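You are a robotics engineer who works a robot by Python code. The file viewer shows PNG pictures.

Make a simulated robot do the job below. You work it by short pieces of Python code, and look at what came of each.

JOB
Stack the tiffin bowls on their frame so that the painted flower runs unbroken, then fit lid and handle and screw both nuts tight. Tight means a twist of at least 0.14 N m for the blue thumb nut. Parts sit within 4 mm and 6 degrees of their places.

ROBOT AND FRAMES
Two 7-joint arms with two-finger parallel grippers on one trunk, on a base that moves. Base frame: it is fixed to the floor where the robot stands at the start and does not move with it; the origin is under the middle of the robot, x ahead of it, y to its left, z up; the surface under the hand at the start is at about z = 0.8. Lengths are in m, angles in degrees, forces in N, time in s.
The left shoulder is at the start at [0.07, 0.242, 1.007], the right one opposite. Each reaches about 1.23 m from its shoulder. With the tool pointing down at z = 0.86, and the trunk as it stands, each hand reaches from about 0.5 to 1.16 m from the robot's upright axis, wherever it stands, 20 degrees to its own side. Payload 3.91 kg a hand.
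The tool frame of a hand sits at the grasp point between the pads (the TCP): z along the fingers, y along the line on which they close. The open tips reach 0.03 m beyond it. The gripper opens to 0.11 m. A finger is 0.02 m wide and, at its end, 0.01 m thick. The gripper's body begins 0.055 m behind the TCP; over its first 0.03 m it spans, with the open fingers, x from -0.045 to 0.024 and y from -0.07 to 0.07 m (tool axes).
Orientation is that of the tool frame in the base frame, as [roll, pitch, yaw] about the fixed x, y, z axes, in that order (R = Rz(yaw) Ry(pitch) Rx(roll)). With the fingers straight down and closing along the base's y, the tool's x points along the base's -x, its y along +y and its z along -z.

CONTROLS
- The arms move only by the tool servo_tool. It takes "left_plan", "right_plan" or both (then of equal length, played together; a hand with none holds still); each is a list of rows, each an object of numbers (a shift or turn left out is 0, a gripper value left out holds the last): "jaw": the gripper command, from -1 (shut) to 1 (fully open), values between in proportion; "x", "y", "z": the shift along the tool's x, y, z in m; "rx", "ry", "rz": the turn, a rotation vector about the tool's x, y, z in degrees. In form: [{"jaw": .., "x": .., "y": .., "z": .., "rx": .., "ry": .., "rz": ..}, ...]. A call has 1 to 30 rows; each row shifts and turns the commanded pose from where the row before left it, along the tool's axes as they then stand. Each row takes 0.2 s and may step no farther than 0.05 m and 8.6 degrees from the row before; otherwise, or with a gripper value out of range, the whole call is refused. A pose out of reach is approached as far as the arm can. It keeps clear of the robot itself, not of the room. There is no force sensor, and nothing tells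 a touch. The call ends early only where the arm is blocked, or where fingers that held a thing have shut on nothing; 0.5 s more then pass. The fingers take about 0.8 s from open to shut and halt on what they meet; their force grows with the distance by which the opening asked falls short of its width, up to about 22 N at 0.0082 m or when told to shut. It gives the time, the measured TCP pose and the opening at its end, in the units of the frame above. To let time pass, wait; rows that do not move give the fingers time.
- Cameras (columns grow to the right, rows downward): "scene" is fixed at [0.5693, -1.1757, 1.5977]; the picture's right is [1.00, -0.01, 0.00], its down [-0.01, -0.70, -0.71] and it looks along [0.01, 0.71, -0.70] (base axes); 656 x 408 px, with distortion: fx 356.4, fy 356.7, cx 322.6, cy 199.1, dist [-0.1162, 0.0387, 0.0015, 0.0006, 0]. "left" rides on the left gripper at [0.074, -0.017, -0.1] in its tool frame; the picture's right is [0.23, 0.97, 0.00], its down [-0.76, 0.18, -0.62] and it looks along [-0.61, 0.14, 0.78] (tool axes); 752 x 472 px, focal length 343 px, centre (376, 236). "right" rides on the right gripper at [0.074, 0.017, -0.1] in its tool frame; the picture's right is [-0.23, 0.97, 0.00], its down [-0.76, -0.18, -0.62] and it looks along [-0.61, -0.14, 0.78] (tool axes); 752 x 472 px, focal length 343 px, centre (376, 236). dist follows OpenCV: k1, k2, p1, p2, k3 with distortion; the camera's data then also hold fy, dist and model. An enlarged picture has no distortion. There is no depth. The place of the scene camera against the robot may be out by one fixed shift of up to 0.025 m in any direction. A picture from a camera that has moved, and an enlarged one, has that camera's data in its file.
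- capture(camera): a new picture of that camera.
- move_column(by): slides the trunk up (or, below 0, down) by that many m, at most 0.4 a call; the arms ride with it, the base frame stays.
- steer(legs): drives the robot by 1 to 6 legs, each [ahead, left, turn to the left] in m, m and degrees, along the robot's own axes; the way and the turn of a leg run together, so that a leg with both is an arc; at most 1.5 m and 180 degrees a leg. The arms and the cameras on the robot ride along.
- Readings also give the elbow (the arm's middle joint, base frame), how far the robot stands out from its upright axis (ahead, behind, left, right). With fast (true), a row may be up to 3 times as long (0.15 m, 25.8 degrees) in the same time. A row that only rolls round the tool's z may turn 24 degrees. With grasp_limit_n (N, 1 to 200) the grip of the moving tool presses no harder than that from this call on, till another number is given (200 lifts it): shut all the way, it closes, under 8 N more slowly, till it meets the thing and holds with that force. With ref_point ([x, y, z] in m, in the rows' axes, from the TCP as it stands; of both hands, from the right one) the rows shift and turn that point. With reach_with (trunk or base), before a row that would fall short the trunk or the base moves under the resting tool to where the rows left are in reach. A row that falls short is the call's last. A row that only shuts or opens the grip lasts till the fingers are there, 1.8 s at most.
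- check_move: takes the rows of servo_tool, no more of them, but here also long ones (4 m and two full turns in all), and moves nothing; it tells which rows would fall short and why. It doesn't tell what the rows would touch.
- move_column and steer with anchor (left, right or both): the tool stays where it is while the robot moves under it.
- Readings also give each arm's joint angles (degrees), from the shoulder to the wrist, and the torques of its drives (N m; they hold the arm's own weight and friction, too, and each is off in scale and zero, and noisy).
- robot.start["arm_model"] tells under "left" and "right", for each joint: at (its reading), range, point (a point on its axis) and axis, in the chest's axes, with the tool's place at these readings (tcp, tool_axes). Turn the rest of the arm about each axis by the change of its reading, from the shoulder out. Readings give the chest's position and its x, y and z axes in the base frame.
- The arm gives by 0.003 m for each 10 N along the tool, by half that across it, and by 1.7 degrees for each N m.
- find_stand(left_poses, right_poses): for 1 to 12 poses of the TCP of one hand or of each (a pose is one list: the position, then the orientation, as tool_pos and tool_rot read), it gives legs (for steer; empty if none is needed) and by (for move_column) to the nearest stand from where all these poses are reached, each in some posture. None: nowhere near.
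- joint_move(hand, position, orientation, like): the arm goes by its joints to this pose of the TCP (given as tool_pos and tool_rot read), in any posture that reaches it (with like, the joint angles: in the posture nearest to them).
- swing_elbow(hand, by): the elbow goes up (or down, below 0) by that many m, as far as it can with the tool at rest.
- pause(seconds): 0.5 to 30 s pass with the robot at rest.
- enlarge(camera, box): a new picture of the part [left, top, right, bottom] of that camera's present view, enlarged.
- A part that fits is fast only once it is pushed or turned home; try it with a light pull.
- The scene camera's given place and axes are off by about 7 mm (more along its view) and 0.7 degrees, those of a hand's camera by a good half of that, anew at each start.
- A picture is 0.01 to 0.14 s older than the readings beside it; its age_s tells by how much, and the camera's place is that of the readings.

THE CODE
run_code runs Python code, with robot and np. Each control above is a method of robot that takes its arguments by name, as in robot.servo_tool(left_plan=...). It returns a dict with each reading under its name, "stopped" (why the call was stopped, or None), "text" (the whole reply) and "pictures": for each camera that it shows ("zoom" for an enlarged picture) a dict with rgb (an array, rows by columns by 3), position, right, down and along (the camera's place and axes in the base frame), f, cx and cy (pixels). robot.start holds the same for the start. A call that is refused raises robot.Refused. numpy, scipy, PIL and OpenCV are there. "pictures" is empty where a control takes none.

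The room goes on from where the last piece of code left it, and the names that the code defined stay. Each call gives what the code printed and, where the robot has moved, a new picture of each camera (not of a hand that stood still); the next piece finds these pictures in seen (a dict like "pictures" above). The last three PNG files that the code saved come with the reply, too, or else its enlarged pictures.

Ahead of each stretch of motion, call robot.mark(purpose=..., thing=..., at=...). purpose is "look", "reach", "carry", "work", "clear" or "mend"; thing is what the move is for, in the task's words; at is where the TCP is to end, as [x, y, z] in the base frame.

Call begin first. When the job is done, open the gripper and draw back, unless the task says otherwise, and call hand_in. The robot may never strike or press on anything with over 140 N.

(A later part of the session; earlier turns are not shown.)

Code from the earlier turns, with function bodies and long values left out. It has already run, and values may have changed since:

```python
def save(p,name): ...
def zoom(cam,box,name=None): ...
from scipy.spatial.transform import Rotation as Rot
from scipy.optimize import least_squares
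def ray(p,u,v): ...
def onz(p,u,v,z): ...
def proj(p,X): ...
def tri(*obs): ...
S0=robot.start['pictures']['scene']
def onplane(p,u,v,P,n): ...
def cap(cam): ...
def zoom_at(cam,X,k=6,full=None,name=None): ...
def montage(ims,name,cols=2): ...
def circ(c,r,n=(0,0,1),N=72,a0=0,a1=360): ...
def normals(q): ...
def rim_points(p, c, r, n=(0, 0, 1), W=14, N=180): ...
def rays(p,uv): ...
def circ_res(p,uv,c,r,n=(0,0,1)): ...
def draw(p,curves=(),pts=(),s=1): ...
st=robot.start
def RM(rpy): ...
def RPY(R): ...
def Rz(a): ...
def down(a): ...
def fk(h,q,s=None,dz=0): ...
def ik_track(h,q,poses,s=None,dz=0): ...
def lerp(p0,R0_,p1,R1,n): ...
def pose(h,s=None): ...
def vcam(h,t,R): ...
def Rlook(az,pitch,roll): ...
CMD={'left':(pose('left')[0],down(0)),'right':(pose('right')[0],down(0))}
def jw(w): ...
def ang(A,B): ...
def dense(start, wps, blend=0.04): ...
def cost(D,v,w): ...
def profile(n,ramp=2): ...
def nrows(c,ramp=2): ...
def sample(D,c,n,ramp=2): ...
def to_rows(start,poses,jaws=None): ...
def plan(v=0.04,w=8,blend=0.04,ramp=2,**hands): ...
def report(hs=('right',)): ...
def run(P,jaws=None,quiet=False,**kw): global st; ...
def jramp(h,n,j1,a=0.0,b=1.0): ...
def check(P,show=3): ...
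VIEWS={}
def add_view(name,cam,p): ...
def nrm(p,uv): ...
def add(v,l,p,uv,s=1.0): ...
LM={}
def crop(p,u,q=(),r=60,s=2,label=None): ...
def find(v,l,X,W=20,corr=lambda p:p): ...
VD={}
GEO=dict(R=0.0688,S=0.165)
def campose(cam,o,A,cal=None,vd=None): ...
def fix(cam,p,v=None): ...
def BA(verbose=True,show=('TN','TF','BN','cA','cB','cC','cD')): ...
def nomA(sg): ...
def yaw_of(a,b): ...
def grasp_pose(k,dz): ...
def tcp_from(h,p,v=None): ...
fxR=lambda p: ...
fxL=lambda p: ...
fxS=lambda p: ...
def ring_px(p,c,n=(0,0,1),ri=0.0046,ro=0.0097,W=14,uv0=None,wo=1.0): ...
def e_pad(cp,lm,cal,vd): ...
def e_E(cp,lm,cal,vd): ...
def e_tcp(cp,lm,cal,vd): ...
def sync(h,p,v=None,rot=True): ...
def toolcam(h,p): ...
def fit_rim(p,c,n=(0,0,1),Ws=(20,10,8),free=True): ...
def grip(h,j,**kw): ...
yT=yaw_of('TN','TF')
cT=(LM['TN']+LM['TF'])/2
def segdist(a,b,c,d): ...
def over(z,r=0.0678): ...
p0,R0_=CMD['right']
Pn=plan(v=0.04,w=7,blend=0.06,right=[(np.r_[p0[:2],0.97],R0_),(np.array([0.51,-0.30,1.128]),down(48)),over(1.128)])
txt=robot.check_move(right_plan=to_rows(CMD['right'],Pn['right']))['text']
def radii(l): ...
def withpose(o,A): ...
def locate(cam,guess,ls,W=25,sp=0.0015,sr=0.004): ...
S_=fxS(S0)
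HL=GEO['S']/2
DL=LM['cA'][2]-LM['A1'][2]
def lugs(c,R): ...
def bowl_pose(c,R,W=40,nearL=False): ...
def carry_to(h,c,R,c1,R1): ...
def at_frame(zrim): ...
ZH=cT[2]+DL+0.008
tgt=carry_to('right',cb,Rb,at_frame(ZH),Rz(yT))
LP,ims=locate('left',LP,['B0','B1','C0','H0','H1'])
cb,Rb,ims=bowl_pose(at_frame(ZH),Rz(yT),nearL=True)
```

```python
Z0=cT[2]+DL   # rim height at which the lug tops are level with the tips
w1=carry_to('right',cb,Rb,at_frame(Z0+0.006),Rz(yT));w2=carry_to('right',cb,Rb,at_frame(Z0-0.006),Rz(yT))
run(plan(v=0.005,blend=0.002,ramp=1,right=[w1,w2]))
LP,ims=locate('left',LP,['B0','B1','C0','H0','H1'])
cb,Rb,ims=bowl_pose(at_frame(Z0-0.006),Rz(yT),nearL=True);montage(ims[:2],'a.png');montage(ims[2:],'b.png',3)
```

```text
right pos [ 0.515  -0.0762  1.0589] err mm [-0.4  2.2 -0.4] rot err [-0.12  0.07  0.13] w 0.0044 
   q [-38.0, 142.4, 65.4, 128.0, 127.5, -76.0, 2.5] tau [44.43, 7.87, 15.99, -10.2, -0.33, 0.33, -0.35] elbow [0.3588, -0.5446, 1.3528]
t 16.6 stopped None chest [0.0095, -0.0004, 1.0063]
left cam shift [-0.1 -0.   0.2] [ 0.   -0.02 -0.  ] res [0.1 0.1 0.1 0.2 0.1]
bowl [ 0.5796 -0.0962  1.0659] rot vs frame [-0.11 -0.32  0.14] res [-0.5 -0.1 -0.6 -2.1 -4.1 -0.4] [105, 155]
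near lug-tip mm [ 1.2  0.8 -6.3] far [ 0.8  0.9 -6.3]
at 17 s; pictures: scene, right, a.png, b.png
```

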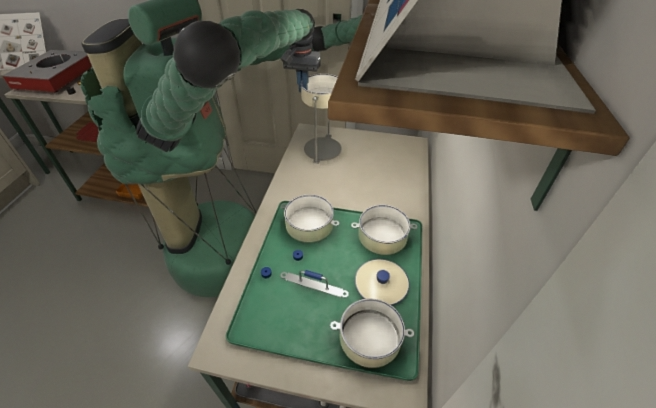

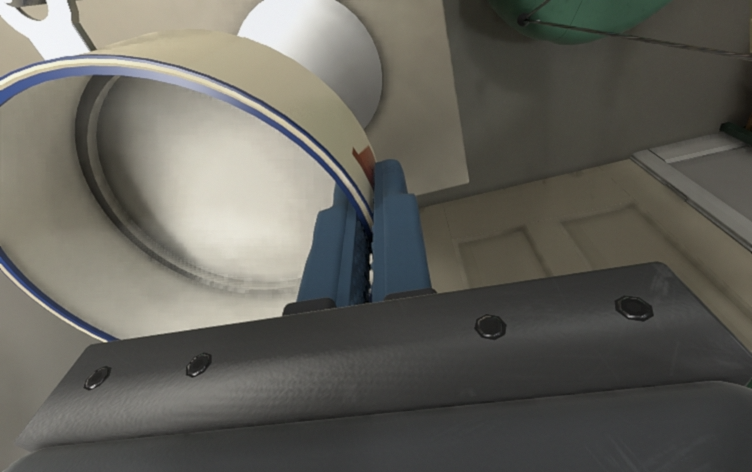

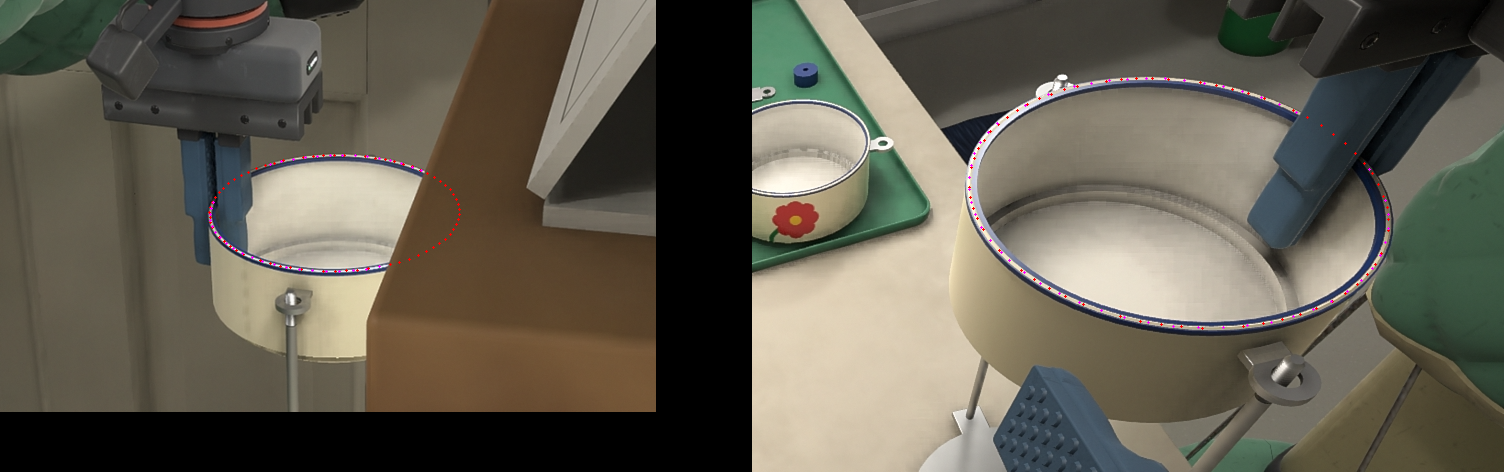

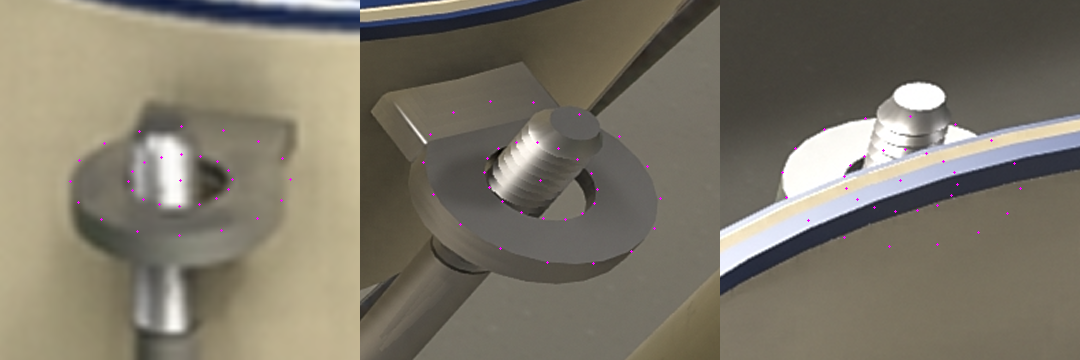

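```python
w1=carry_to('right',cb,Rb,at_frame(Z0-0.02),Rz(yT));w2=carry_to('right',cb,Rb,at_frame(0.895),Rz(yT))
run(plan(v=0.016,blend=0.005,right=[w1,w2]))
pts=fk('right',st['right_joint angles'])[2];off=pose('right')[0]-fk('right',st['right_joint angles'])[0];print(off,segdist(pts[4]+off,pts[5]+off,LM['TN'],LM['BN']))
L4=cap('left');save(L4,'a.png')
zs=fxS(zoom_at('scene',at_frame(0.95),3,S_));zs2=fxS(zoom_at('scene',at_frame(0.86),6,S_))
montage([draw(zs,[np.array([LM['TN'],LM['TF']])]),draw(zs2,[circ(at_frame(0.895),GEO['R']),[LM['BN']]])],'b.png')
LP2,ims=locate('left',LP,['B1','C0','H1','D0','TF','TN']);montage(ims,'c.png',6)
```

```text
right pos [ 0.513  -0.0779  0.8889] err mm [-1.5  1.2  0.1] rot err [-0.12  0.13 -0.23] w 0.0044 
   q [-48.0, 145.6, 56.2, 134.8, 110.7, -62.7, 11.4] tau [49.09, 5.87, 16.07, -5.2, -0.33, 0.45, -0.26] elbow [0.4273, -0.5232, 1.3014]
t 19.7 stopped None chest [0.0098, -0.0007, 1.0062]
[ 0.0066 -0.0023 -0.0047] 0.07990630756062744
left cam shift [1.7 0.3 0.8] [ 0.05  0.14 -0.05] res [ 0.6  0.4  0.6  0.8  1.8 19.5]
at 20 s; pictures: scene, right, a.png, b.png, c.png
```

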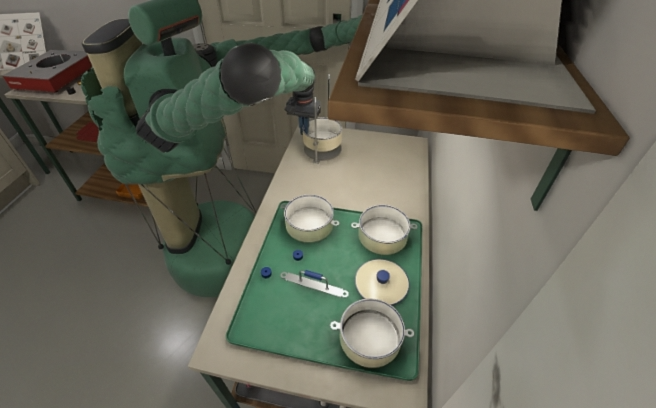

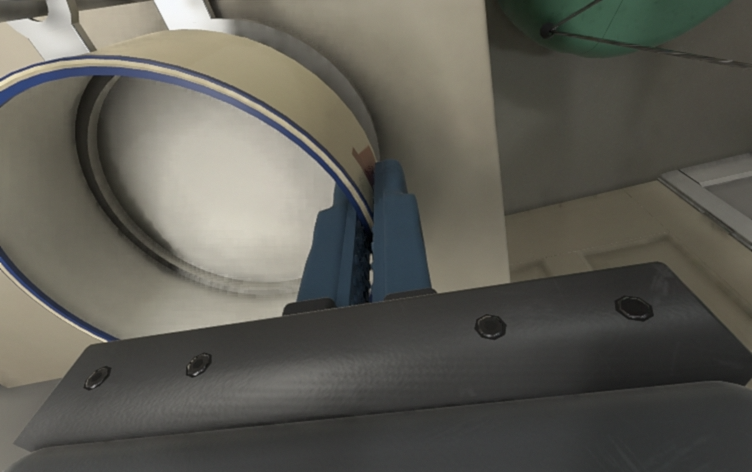

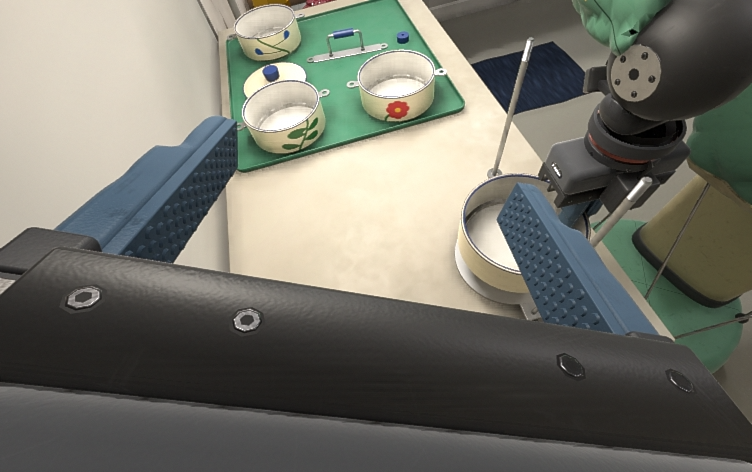

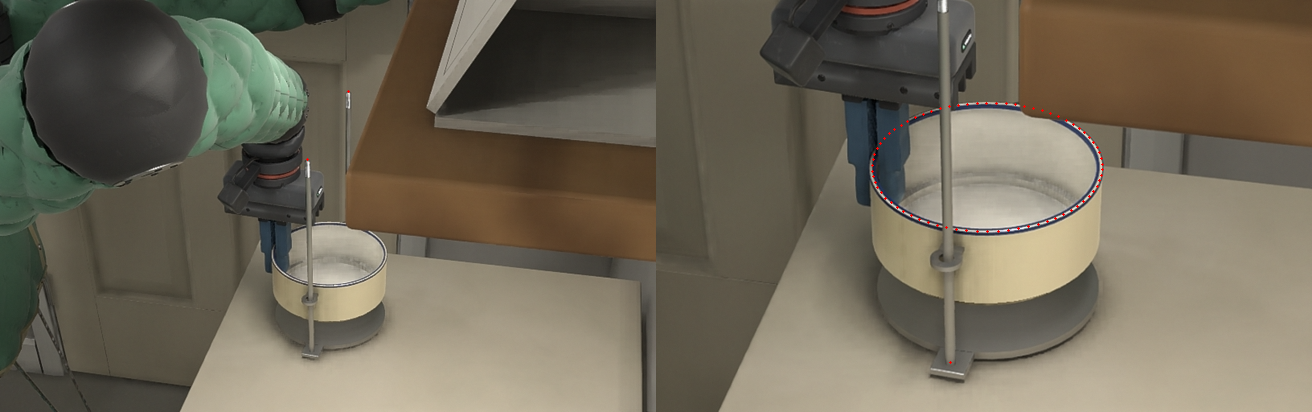

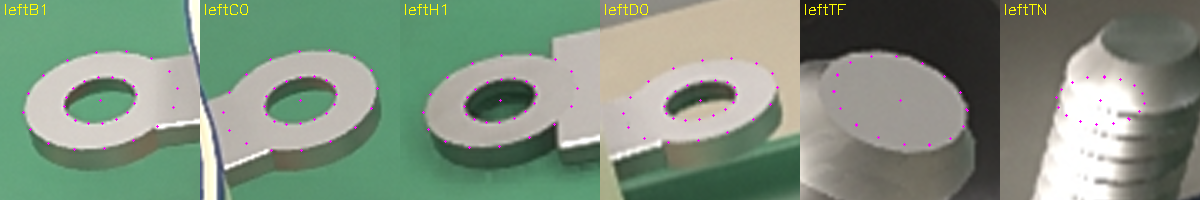

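```python
p,R=CMD['right']
run(plan(v=0.01,right=[(p+[0,0,-0.030],R)]))
def rim_world(c,Ws=(10,6),left=True):
    fx=withpose(*LP);ps=[fxS(zoom_at('scene',c,6,S_))]+([fx(zoom_at('left',c,3 if c[2]<0.93 else 2.2,fx(cap('left'))))] if left else [])
    x=np.r_[c,0,0]
    for W in Ws:
        rp=[(p,rim_points(p,x[:3],GEO['R'],[x[3],x[4],1],W=W*(1 if i==0 else 1.6))) for i,p in enumerate(ps)]
        x=least_squares(lambda x:np.concatenate([circ_res(p,a,x[:3],GEO['R'],[x[3],x[4],1]) for p,a in rp]),x,loss='cauchy',f_scale=0.0004,x_scale=0.001).x
    print('rim',x[:3],'tilt',np.degrees(x[3:]).round(2),[len(a) for p,a in rp])
    return x,[draw(p,[circ(x[:3],GEO['R'],[x[3],x[4],1])]) for p,a in rp]
x,ims=rim_world(at_frame(0.865));montage(ims,'a.png')
```

```text
right pos [ 0.5131 -0.0782  0.8581] err mm [-1.4  0.9 -0.7] rot err [-0.08 -0.09 -0.23] w 0.0044 
   q [-49.8, 146.7, 54.0, 135.2, 107.1, -60.2, 13.1] tau [49.13, 4.92, 15.49, -4.68, -0.32, 0.28, -0.41] elbow [0.4434, -0.5167, 1.2912]
t 21.1 stopped None chest [0.0098, -0.0006, 1.0063]
rim [ 0.5794 -0.0986  0.8658] tilt [0.16 0.02] [146, 82]
at 21 s; pictures: scene, right, a.png
```

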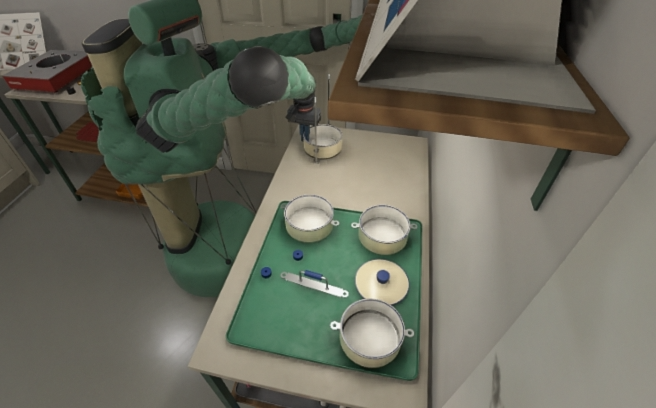

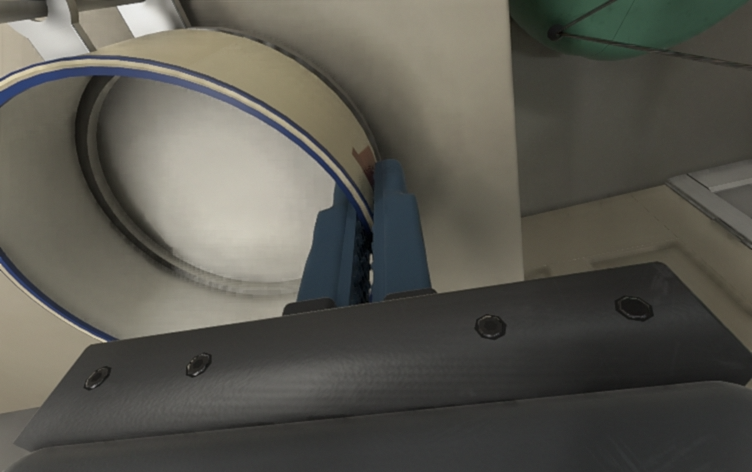

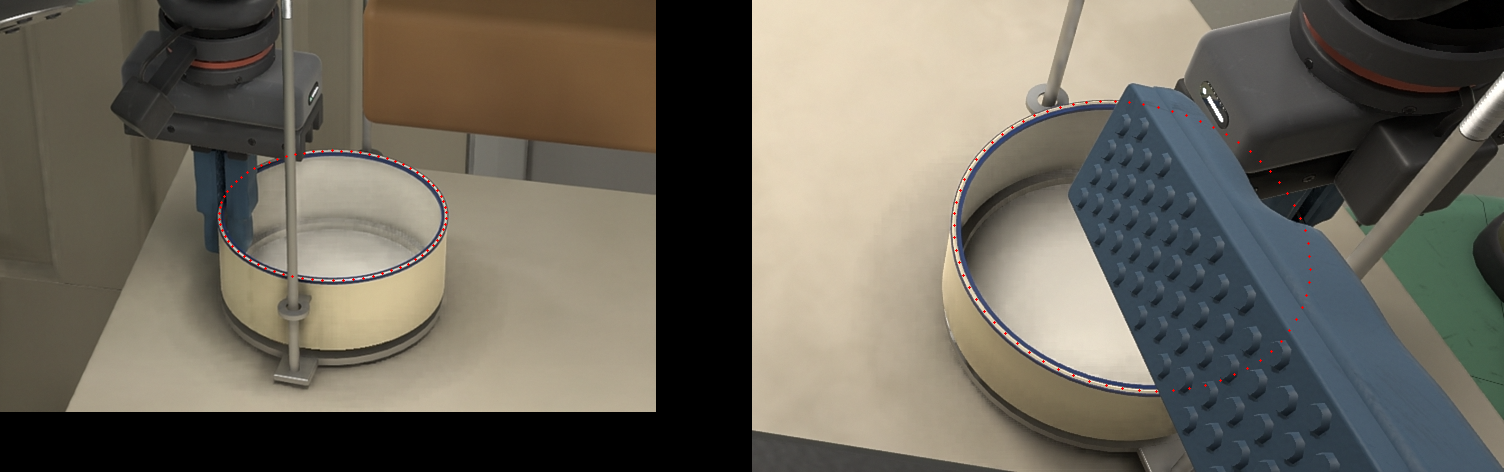

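```python
def leave_and_reach(k,thing_prev,thing,zup=1.03):
    p,R=CMD['right'];zup=max(zup,p[2]+0.055)
    Pn=plan(v=0.04,w=7.5,blend=0.05,right=[(np.r_[p[:2],zup],R),(np.array([0.475,-0.25,max(1.04,zup-0.01)]),down(55)),grasp_pose(k,0.06)]);n=len(Pn['right'])
    txt=robot.check_move(right_plan=to_rows(CMD['right'],Pn['right']))['text'];print(n,txt)
    if not txt.startswith('every'): return
    robot.mark(purpose='clear',thing=thing_prev,at=p.tolist())
    grip('right',jw(0.026),quiet=True)
    rim_world(at_frame(p[2]+0.007))
    robot.mark(purpose='reach',thing=thing,at=grasp_pose(k,-0.006)[0].tolist())
    run(Pn)
def bowl_from_hand(k,name='a.png'):
    Rp=cap('right');t,R=CMD['right'];pt=toolcam('right',Rp)
    z=toolcam('right',zoom_at('right',R.T@(LM['c'+k]-t),1.7,pt))
    c,n,a,e=fit_rim(z,R.T@(LM['c'+k]-t),free=False,Ws=(28,12,8));cw=t+R@c;print('centre by hand cam',cw,'diff mm',((cw-LM['c'+k])*1e3).round(1),len(a),e)
    zs=fxS(zoom_at('scene',LM['c'+k],5,S_))
    montage([draw(z,[circ(c,GEO['R'])]),draw(zs,[circ(LM['c'+k],GEO['R']),[LM[k+'0'],LM[k+'1']]])],name)
    return cw-LM['c'+k]
leave_and_reach('C','tiffin bowl with the painted pot','tiffin bowl with the leaves')
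dC=bowl_from_hand('C')
```

```text
20 every row is in reach
rim [ 0.5792 -0.0989  0.8657] tilt [ 0.02 -0.  ] [144, 91]
right pos [ 0.7502 -0.4511  0.9198] err mm [-1.9  0.8 -1.7] rot err [ 0.3  -0.01  0.18] w 0.0263 
   q [-43.4, 123.1, 39.7, 102.6, 111.4, -76.5, 34.4] tau [48.94, 22.12, 19.68, -6.2, -0.32, 0.37, -0.35] elbow [0.3064, -0.6808, 1.2166]
t 26.2 stopped None chest [0.0097, -0.0022, 1.0061]
centre by hand cam [ 0.7514 -0.5226  0.8652] diff mm [ 1.7 -1.5  3.7] 182 8.292381737754623e-05
at 26 s; pictures: scene, right, a.png
```

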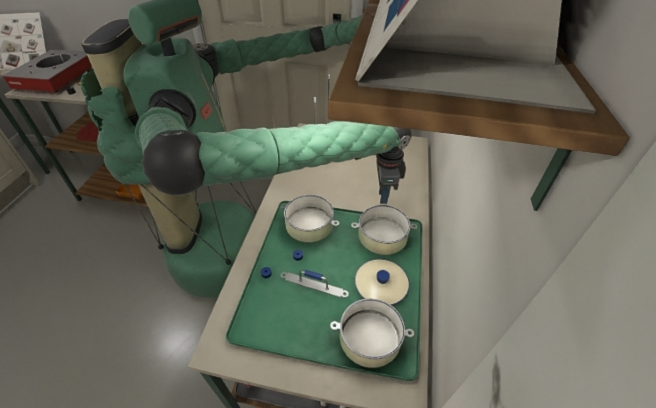

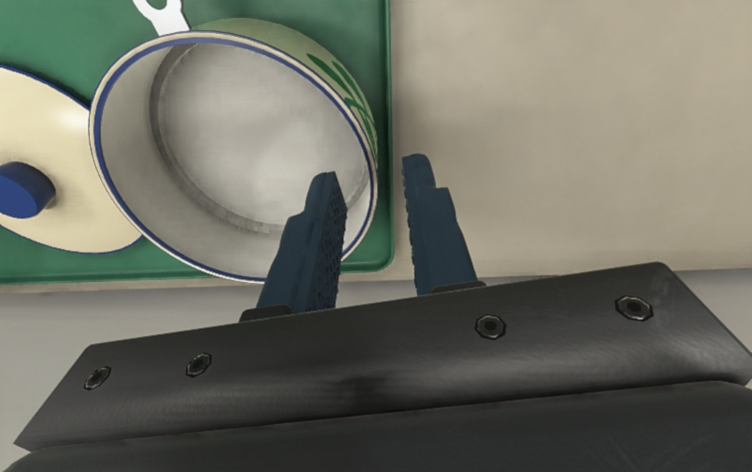

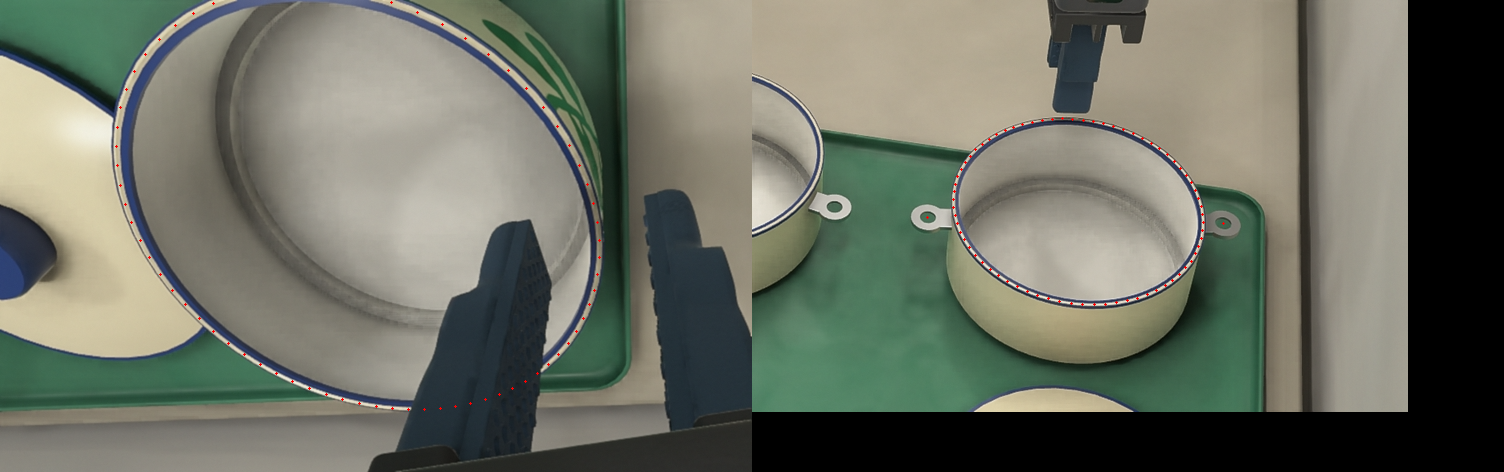

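```python
def descend_grip(k,d):
    CMD['right']=(CMD['right'][0]-d,CMD['right'][1])
    p,R=grasp_pose(k,-0.006);p=p-R@[0,0.001,0]
    Pn=plan(v=0.025,right=[(p,R)]);run(Pn,quiet=True)
    c,n,a,e=fit_rim(toolcam('right',cap('right')),[0,-0.068,-0.006],free=False);print('before',c,len(a),e)
    if len(a)>50 and np.linalg.norm(c-[0,-0.068,-0.006])<0.006:
        grip('right',-1)
        c,n,a,e=fit_rim(toolcam('right',cap('right')),[0,-0.068,-0.006]);print('after',c,np.degrees(n[:2]),len(a),e)
descend_grip('C',dC)
LP,ims=locate('left',LP,['B0','B1','H0','H1'],sp=0.0007,sr=0.002)
def tipviews():
    fx=withpose(*LP);full=fx(cap('left'));V={}
    for l in('TN','TF'):
        V['L',l]=fx(zoom_at('left',LM[l],6,full));V['S',l]=fxS(zoom_at('scene',LM[l],6,S_))
    return V
def grid(p,u,r,s,label=None):
    im=crop(p,u,[],r,s,label);return im
TV=tipviews();TC={k:proj(p,LM[k[1]])[0] for k,p in TV.items()}
montage([grid(TV[k],TC[k],45,4,''.join(k)) for k in TV],'a.png',4);montage(ims,'b.png',4)
```

```text
before [ 0.0006 -0.0672 -0.0043] 111 9.830131674055942e-05
right pos [ 0.7523 -0.4534  0.8576] err mm [ 0.3 -0.5  2.1] rot err [0.   0.1  0.08] w 0.0044 
   q [-47.8, 122.9, 38.8, 103.1, 108.1, -72.2, 35.2] tau [50.95, 19.57, 20.83, -5.33, -0.26, 0.31, -0.23] elbow [0.3205, -0.6839, 1.1926]
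t 28.7 stopped None chest [0.0098, -0.0022, 1.0058]
after [ 0.0005 -0.0707  0.0001] [ 1.1319 -2.1908] 100 0.00011149476506983752
left cam shift [ 0.  -0.4 -0. ] [0.03 0.01 0.02] res [0.3 0.2 0.3 0.5]
at 29 s; pictures: scene, right, a.png, b.png
```

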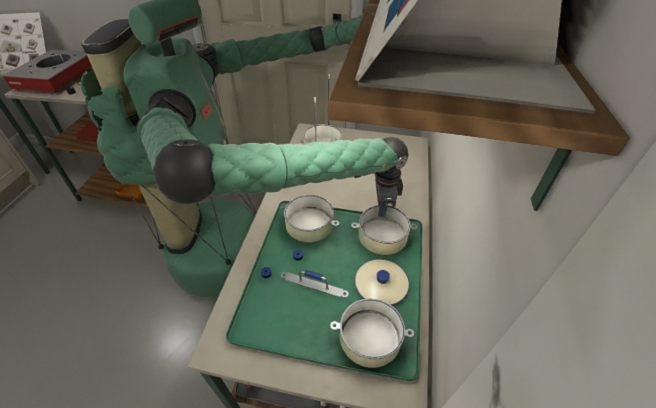

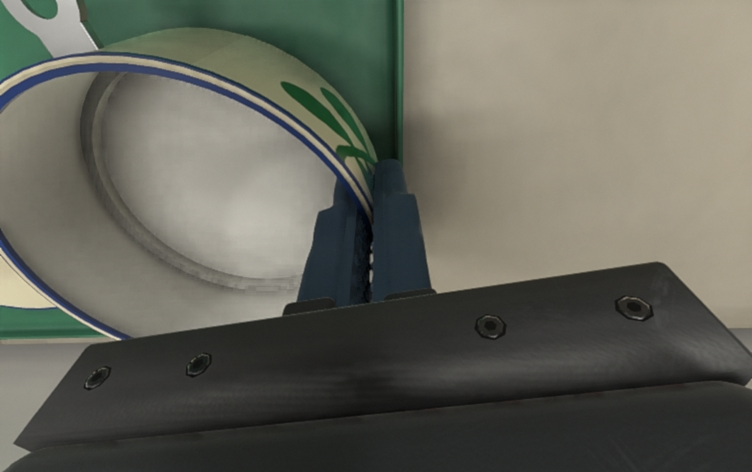

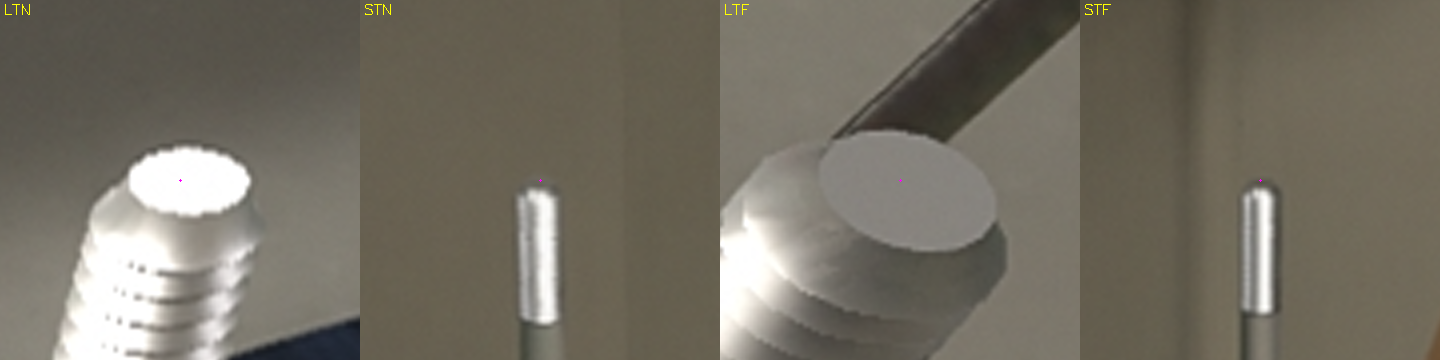

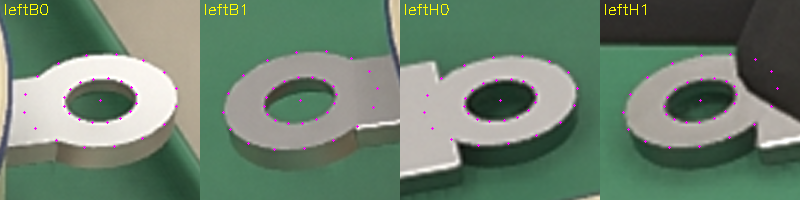

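```python
def carry_over(thing,via,zfinal,marks):
    global LP,cb,Rb
    p0,R0_=CMD['right']
    Pn=plan(v=0.04,w=7,blend=0.06,right=[(np.r_[p0[:2],0.97],R0_),via,over(1.13)])
    txt=robot.check_move(right_plan=to_rows(CMD['right'],Pn['right']))['text'];print(len(Pn['right']),txt)
    if not txt.startswith('every'): return
    robot.mark(purpose='carry',thing=thing,at=over(zfinal)[0].tolist())
    run(Pn)
    LP,ims=locate('left',LP,marks,sp=0.001,sr=0.002);montage(ims,'a.png',6)
    cb,Rb,ims=bowl_pose(np.r_[cT[:2],1.134],Rz(yT),W=56);montage(ims,'b.png')
carry_over('tiffin bowl with the leaves',(np.array([0.56,-0.31,1.13]),down(45)),0.91,['B0','B1','H0','H1','D0','TF'])
```

```text
18 every row is in reach
right pos [ 0.513  -0.0791  1.1329] err mm [-0.4 -0.6  2.9] rot err [0.11 0.38 0.06] w 0.0044 
   q [-33.9, 142.0, 68.0, 122.9, 134.2, -82.1, -1.1] tau [43.38, 8.32, 15.86, -11.57, -0.26, 0.24, -0.27] elbow [0.3317, -0.5498, 1.3708]
t 33.1 stopped None chest [0.0084, -0.0004, 1.0055]
left cam shift [ 0.   0.4 -0.1] [-0.03 -0.   -0.01] res [0.1 0.1 0.1 0.1 0.2 0. ]
bowl [ 0.5786 -0.0981  1.1367] rot vs frame [0.3  0.38 0.14] res [-0.2 -0.4 -0.  -0.5] [146, 53]
near lug-tip mm [ 0.  -1.  64.2] far [-0.4 -0.9 64.7]
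at 33 s; pictures: scene, right, a.png, b.png
```

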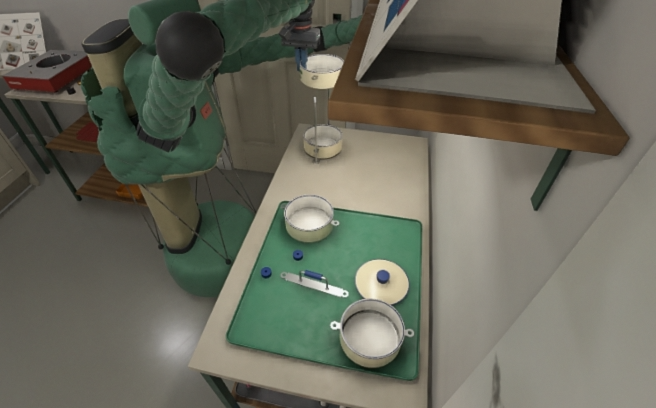

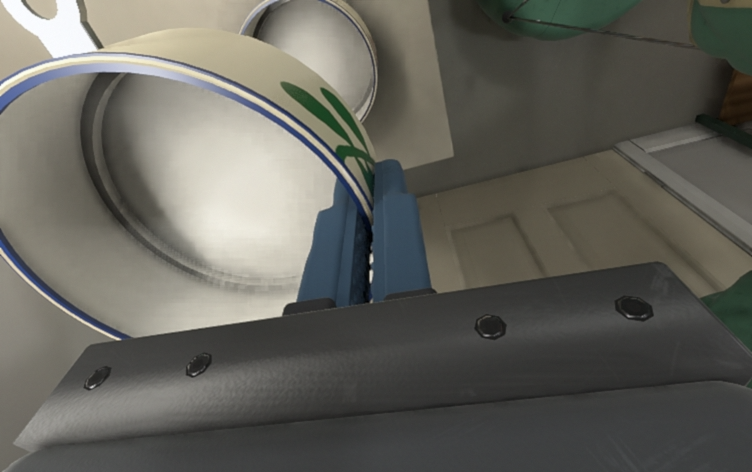

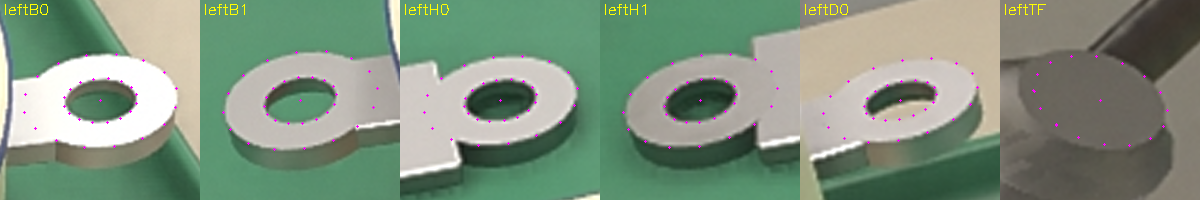

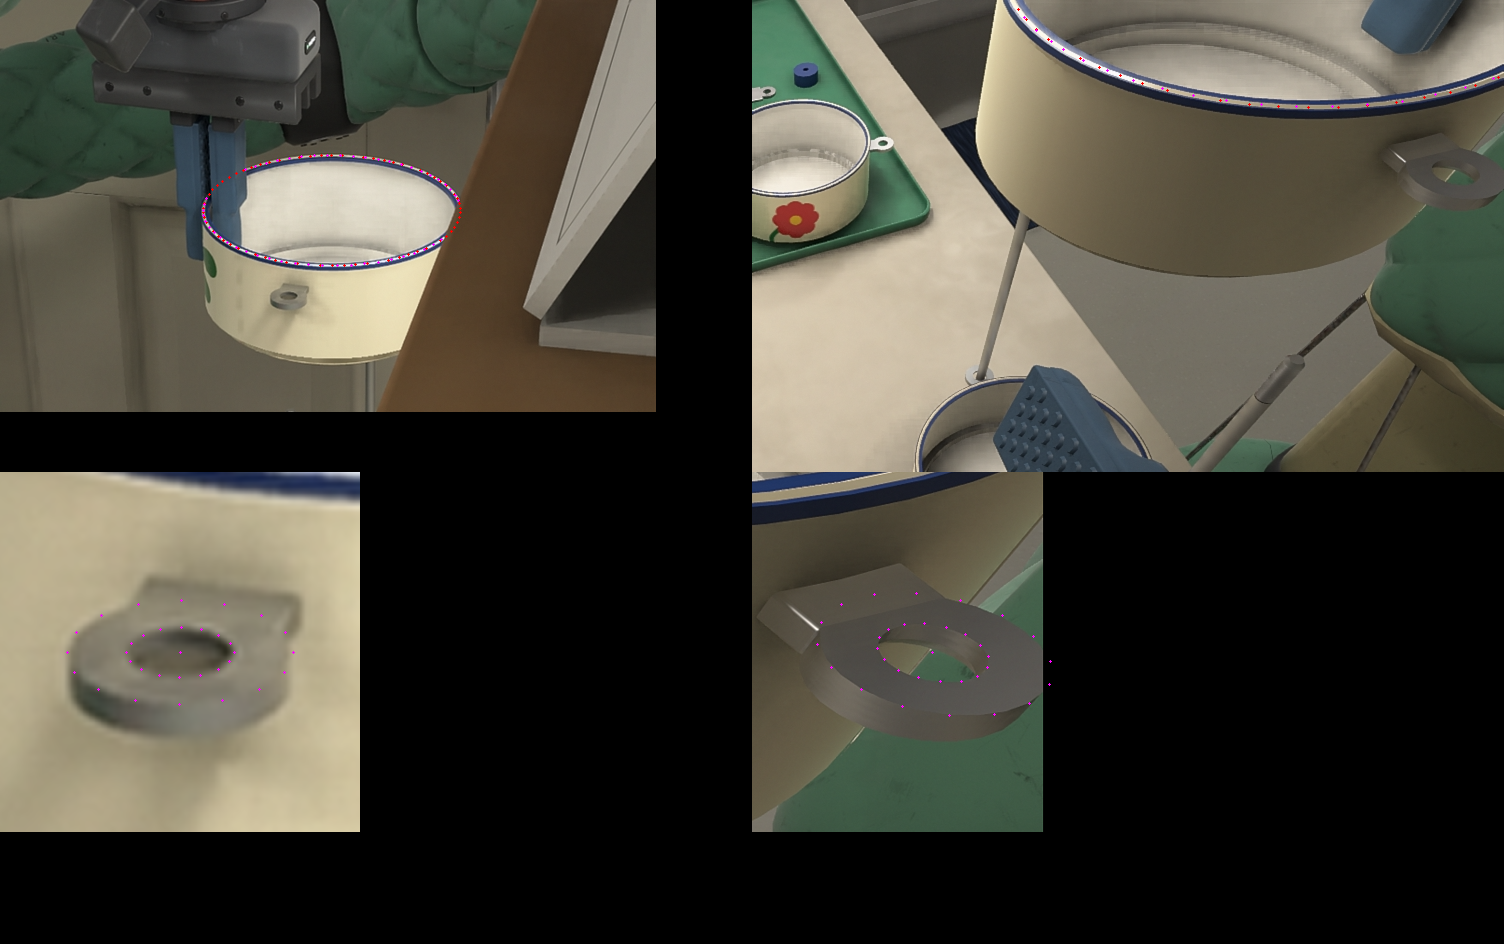

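```python
def to_tips(marks,dz=0.007):
    global LP,cb,Rb
    e=np.degrees(Rot.from_matrix(Rb@Rz(yT).T).as_rotvec())-[0.1,0.3,0]
    Rb_=Rot.from_rotvec(np.radians(e)).as_matrix()@Rz(yT)
    run(plan(v=0.016,ramp=3,right=[carry_to('right',cb,Rb_,at_frame(Z0+dz),Rz(yT))]))
    LP,ims=locate('left',LP,marks,sp=0.0007,sr=0.002)
    cb,Rb,ims=bowl_pose(at_frame(Z0+dz),Rz(yT),nearL=True);montage(ims[2:],'b.png',3)
to_tips(['B0','B1','H0','H1','D0'])
```

```text
right pos [ 0.5141 -0.0788  1.0777] err mm [ 0.5 -1.4  5.3] rot err [-0.19  0.19  0.29] w 0.0044 
   q [-36.5, 142.4, 65.7, 126.7, 129.7, -77.5, 1.2] tau [44.36, 8.68, 15.99, -10.49, -0.28, 0.28, -0.23] elbow [0.3501, -0.5464, 1.3604]
t 34.8 stopped None chest [0.0089, -0.001, 1.0065]
left cam shift [ 0.   0.  -0.1] [0.01 0.   0.  ] res [0.  0.1 0.1 0.2 0.1]
bowl [ 0.5795 -0.0974  1.0814] rot vs frame [-0.23  0.25  0.26] res [-0.7 -0.5 -0.7 -2.  -3.2 -0.2] [113, 144]
near lug-tip mm [ 1.2 -0.4  9.6] far [ 0.5 -0.3  8.8]
at 35 s; pictures: scene, right, b.png
```

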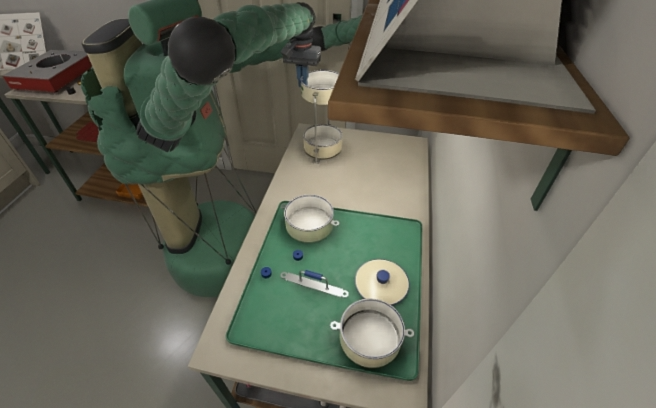

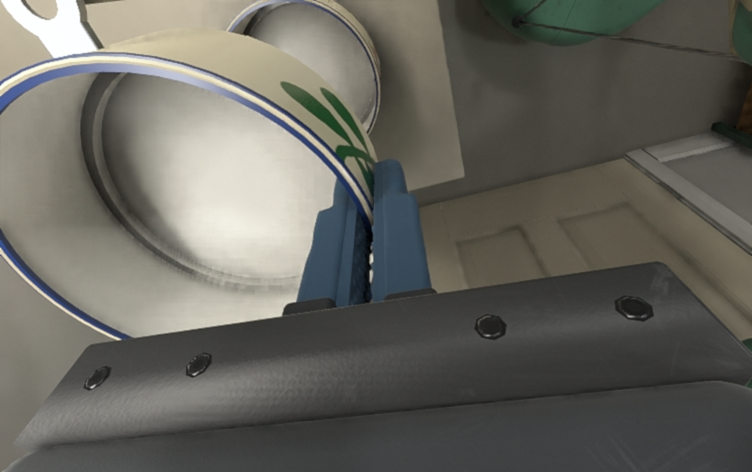

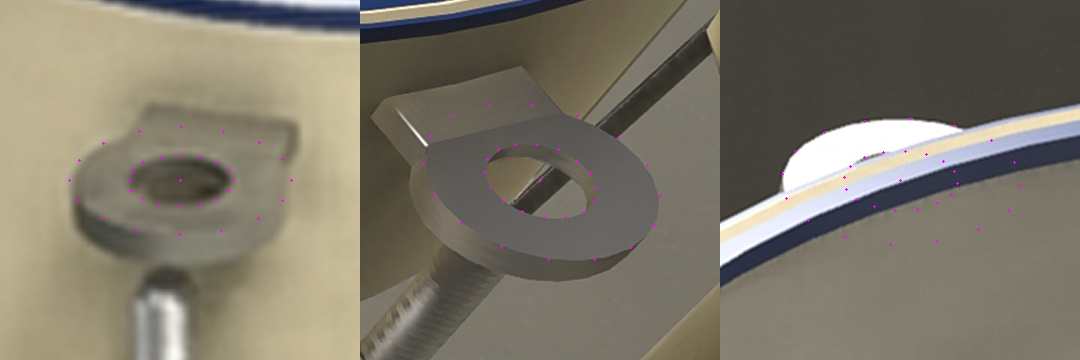

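```python
def thread(marks,bias=(-0.0004,-0.0003,0)):
    global LP,cb,Rb
    w1=carry_to('right',cb,Rb,at_frame(Z0+0.006)+bias,Rz(yT));w2=carry_to('right',cb,Rb,at_frame(Z0-0.006)+bias,Rz(yT))
    run(plan(v=0.005,blend=0.002,ramp=1,right=[w1,w2]))
    LP,ims=locate('left',LP,marks,sp=0.0007,sr=0.002)
    cb,Rb,ims=bowl_pose(at_frame(Z0-0.006),Rz(yT),nearL=True);montage(ims[2:],'b.png',3)
thread(['B0','B1','H0','H1','D0'])
```

```text
right pos [ 0.5134 -0.0775  1.0602] err mm [ 1.  -0.5  3.2] rot err [-0.4   0.13 -0.05] w 0.0044 
   q [-37.0, 142.6, 64.7, 127.9, 128.3, -75.8, 2.4] tau [43.35, 8.12, 15.9, -9.96, -0.43, 0.33, -0.26] elbow [0.3532, -0.5461, 1.3568]
t 36.2 stopped None chest [0.0088, -0.001, 1.0065]
left cam shift [-0.   0.1  0.1] [-0.01  0.01 -0.01] res [0.1 0.  0.1 0.1 0.1]
bowl [ 0.5785 -0.097   1.0654] rot vs frame [-0.13 -0.1  -0.3 ] res [-0.4 -0.2 -0.8 -1.9 -3.2 -0.2] [111, 149]
near lug-tip mm [-0.6  0.2 -6.7] far [ 0.3 -0.1 -7. ]
at 36 s; pictures: scene, right, b.png
```

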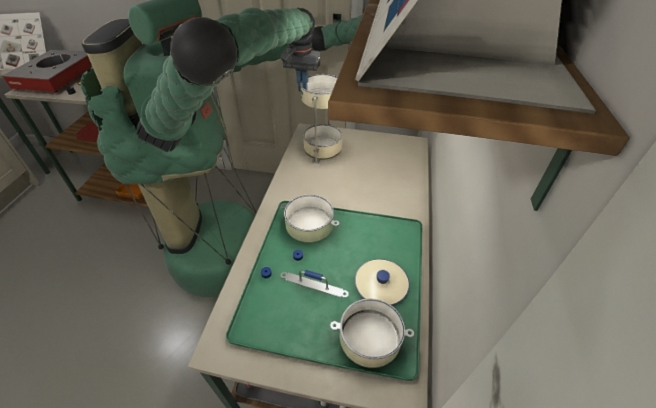

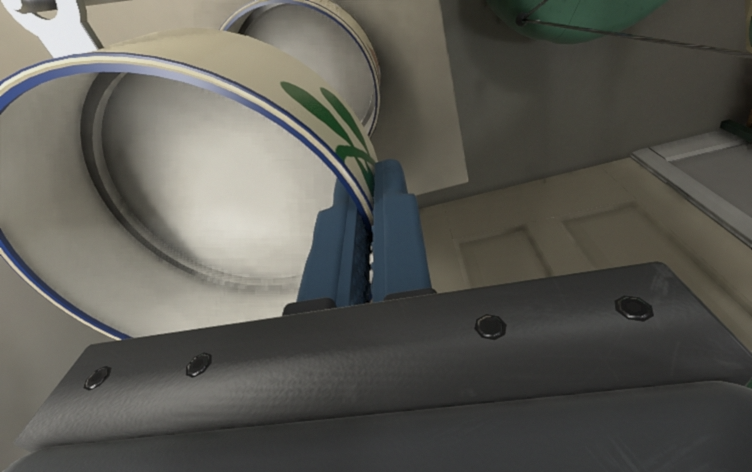

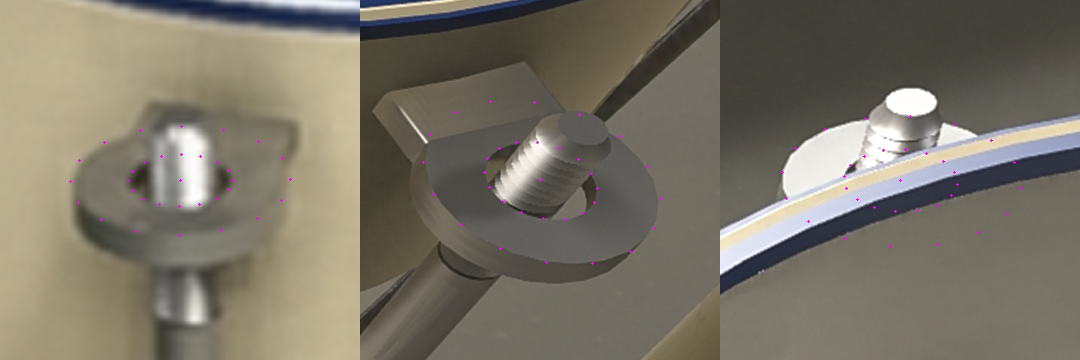

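```python
def slide(cxy,z):
    e=Rot.from_matrix(Rb@Rz(yT).T).as_rotvec();Rb_=Rot.from_rotvec(e*0.5).as_matrix()@Rz(yT)
    run(plan(v=0.016,right=[carry_to('right',cb,Rb_,np.r_[cxy,z],Rz(yT))]))
    x,ims=rim_world(np.r_[cxy,z]);montage(ims,'a.png');return x
x=slide([0.5788,-0.0976],0.927)
```

```text
right pos [ 0.5141 -0.0792  0.9218] err mm [ 1.4 -1.4  3.1] rot err [ 0.09  0.23 -0.1 ] w 0.0044 
   q [-45.0, 144.9, 57.3, 134.0, 114.8, -64.3, 8.9] tau [49.01, 6.52, 16.66, -7.38, -0.37, 0.31, -0.4] elbow [0.4092, -0.5272, 1.3204]
t 38.7 stopped None chest [0.0092, -0.001, 1.0064]
rim [ 0.5791 -0.0985  0.9261] tilt [ 0.04 -0.18] [115, 117]
at 39 s; pictures: scene, right, a.png
```

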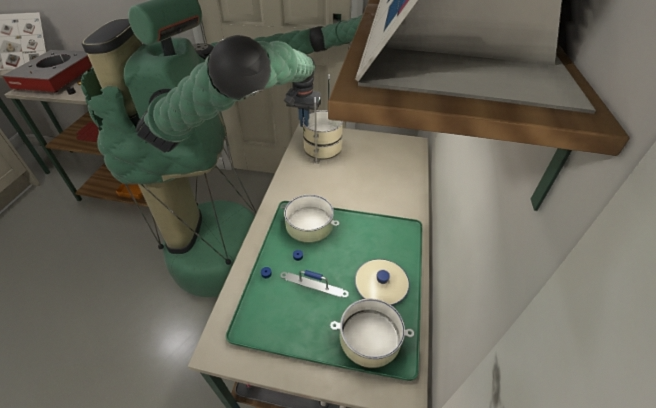

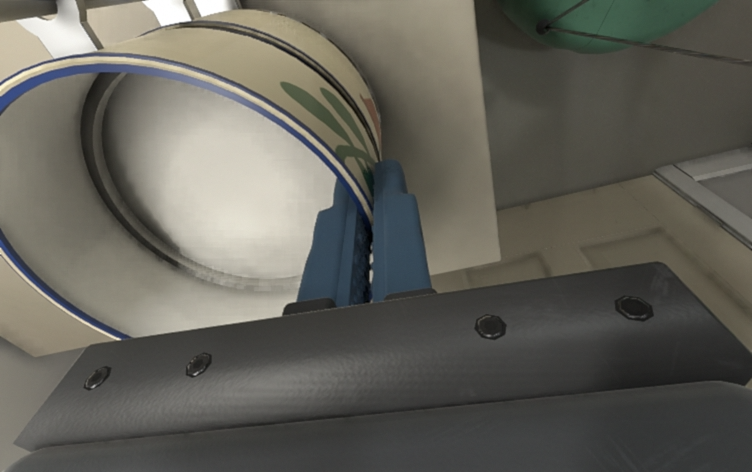

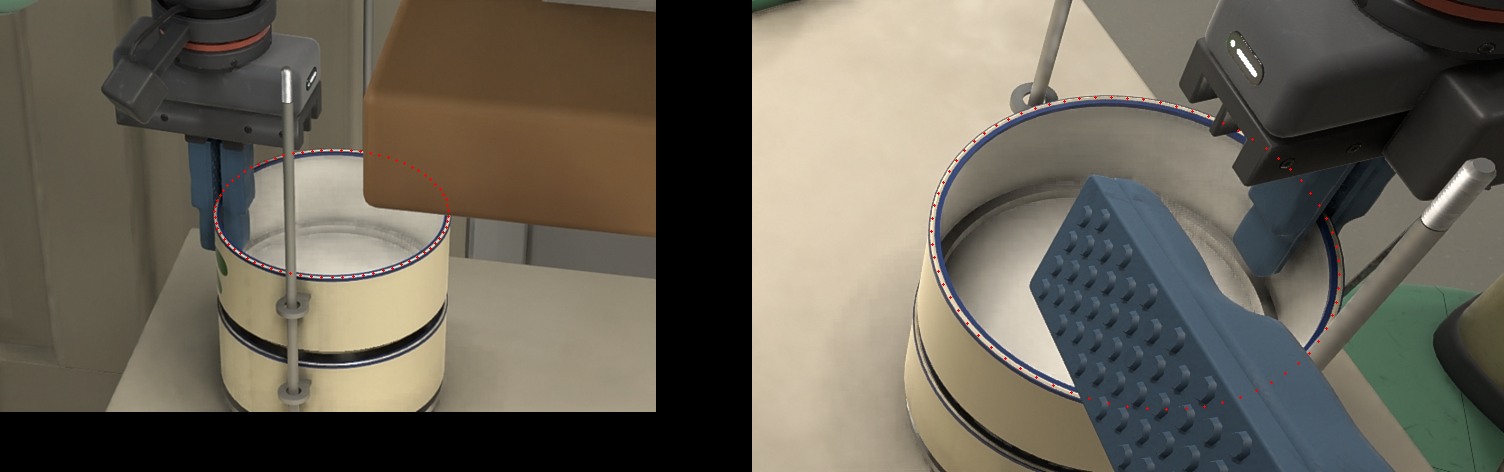

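```python
def seat(x,c):
    p,R=CMD['right'];run(plan(v=0.004,ramp=1,right=[(p+np.array(c)-x[:3],R)]))
    x,ims=rim_world(np.array(c));montage(ims,'a.png');return x
x=seat(x,[0.579,-0.0984,0.9155])
```

```text
right pos [ 0.5148 -0.0782  0.9123] err mm [ 2.2 -0.4  4.1] rot err [-0.    0.25 -0.1 ] w 0.0044 
   q [-45.5, 145.2, 56.6, 134.3, 113.7, -63.5, 9.4] tau [46.68, 7.76, 15.15, -6.6, -0.42, 0.16, -0.25] elbow [0.4136, -0.5262, 1.3165]
t 39.7 stopped None chest [0.0091, -0.0007, 1.0065]
rim [ 0.5793 -0.098   0.9168] tilt [-0.02 -0.12] [120, 113]
at 40 s; pictures: scene, right, a.png
```

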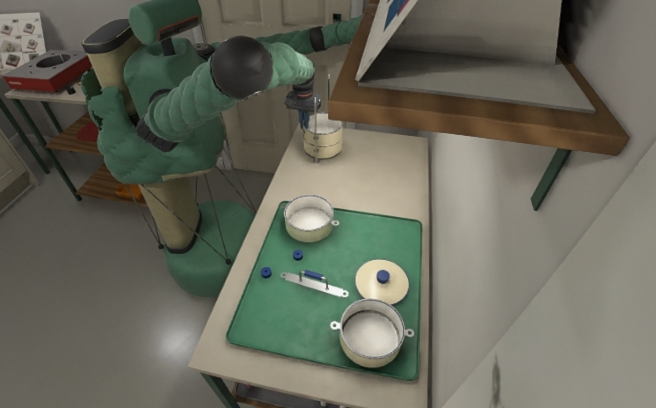

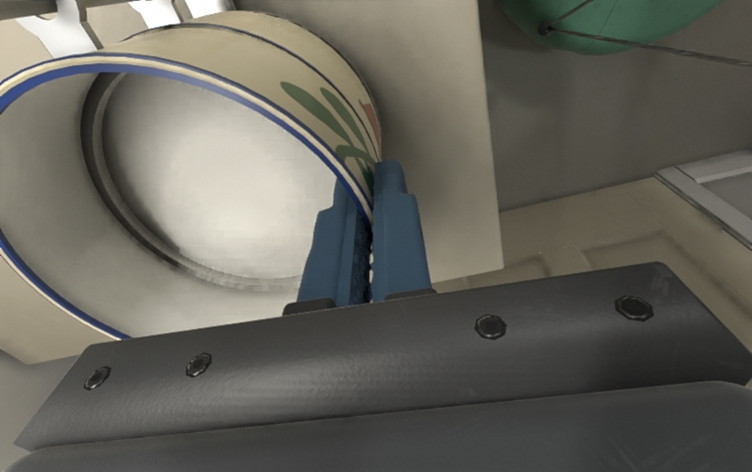

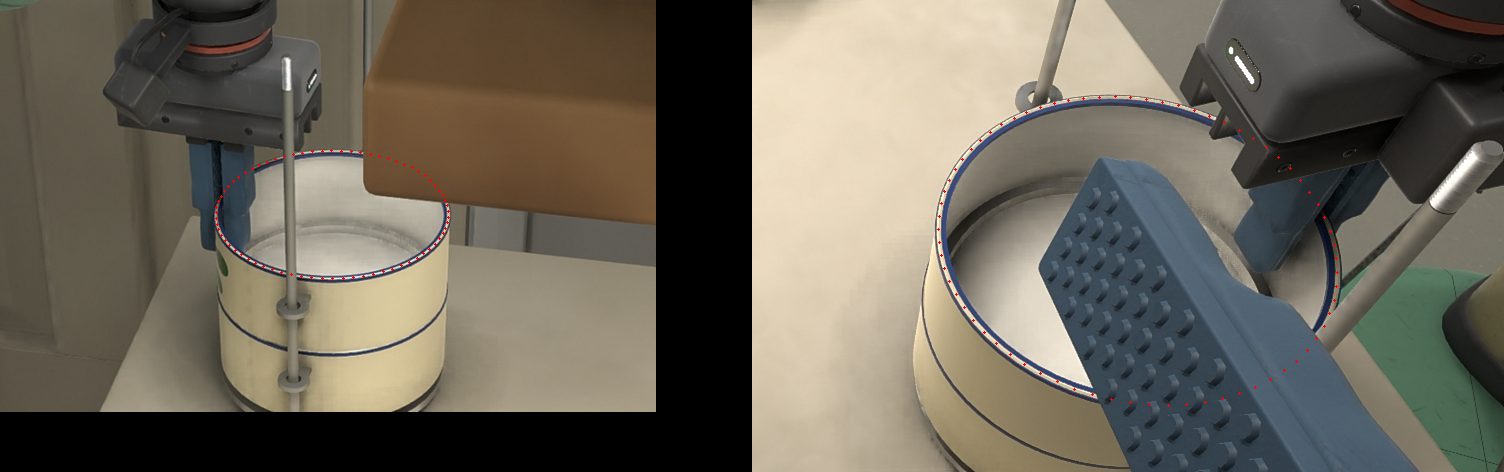

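```python
CMD['right']=(CMD['right'][0]+[0.0012,-0.001,0.0025],CMD['right'][1])
leave_and_reach('D','tiffin bowl with the leaves','tiffin bowl with the buds')
dD=bowl_from_hand('D')
```

```text
23 every row is in reach
rim [ 0.5793 -0.0986  0.9166] tilt [ 0.02 -0.02] [119, 122]
right pos [ 0.6962 -0.7559  0.9226] err mm [ 2.4 -0.4  1.1] rot err [ 0.   -0.   -0.09] w 0.0263 
   q [-36.0, 104.3, 36.1, 86.7, 101.4, -89.6, 12.3] tau [38.16, 34.46, 21.88, -3.06, -0.35, 0.29, -0.25] elbow [0.1857, -0.7604, 1.1154]
t 45.9 stopped None chest [0.0095, -0.0044, 1.0061]
centre by hand cam [ 0.6842 -0.8231  0.8621] diff mm [-1.1  1.1  0.6] 173 5.409323435048852e-05
at 46 s; pictures: scene, right, a.png
```

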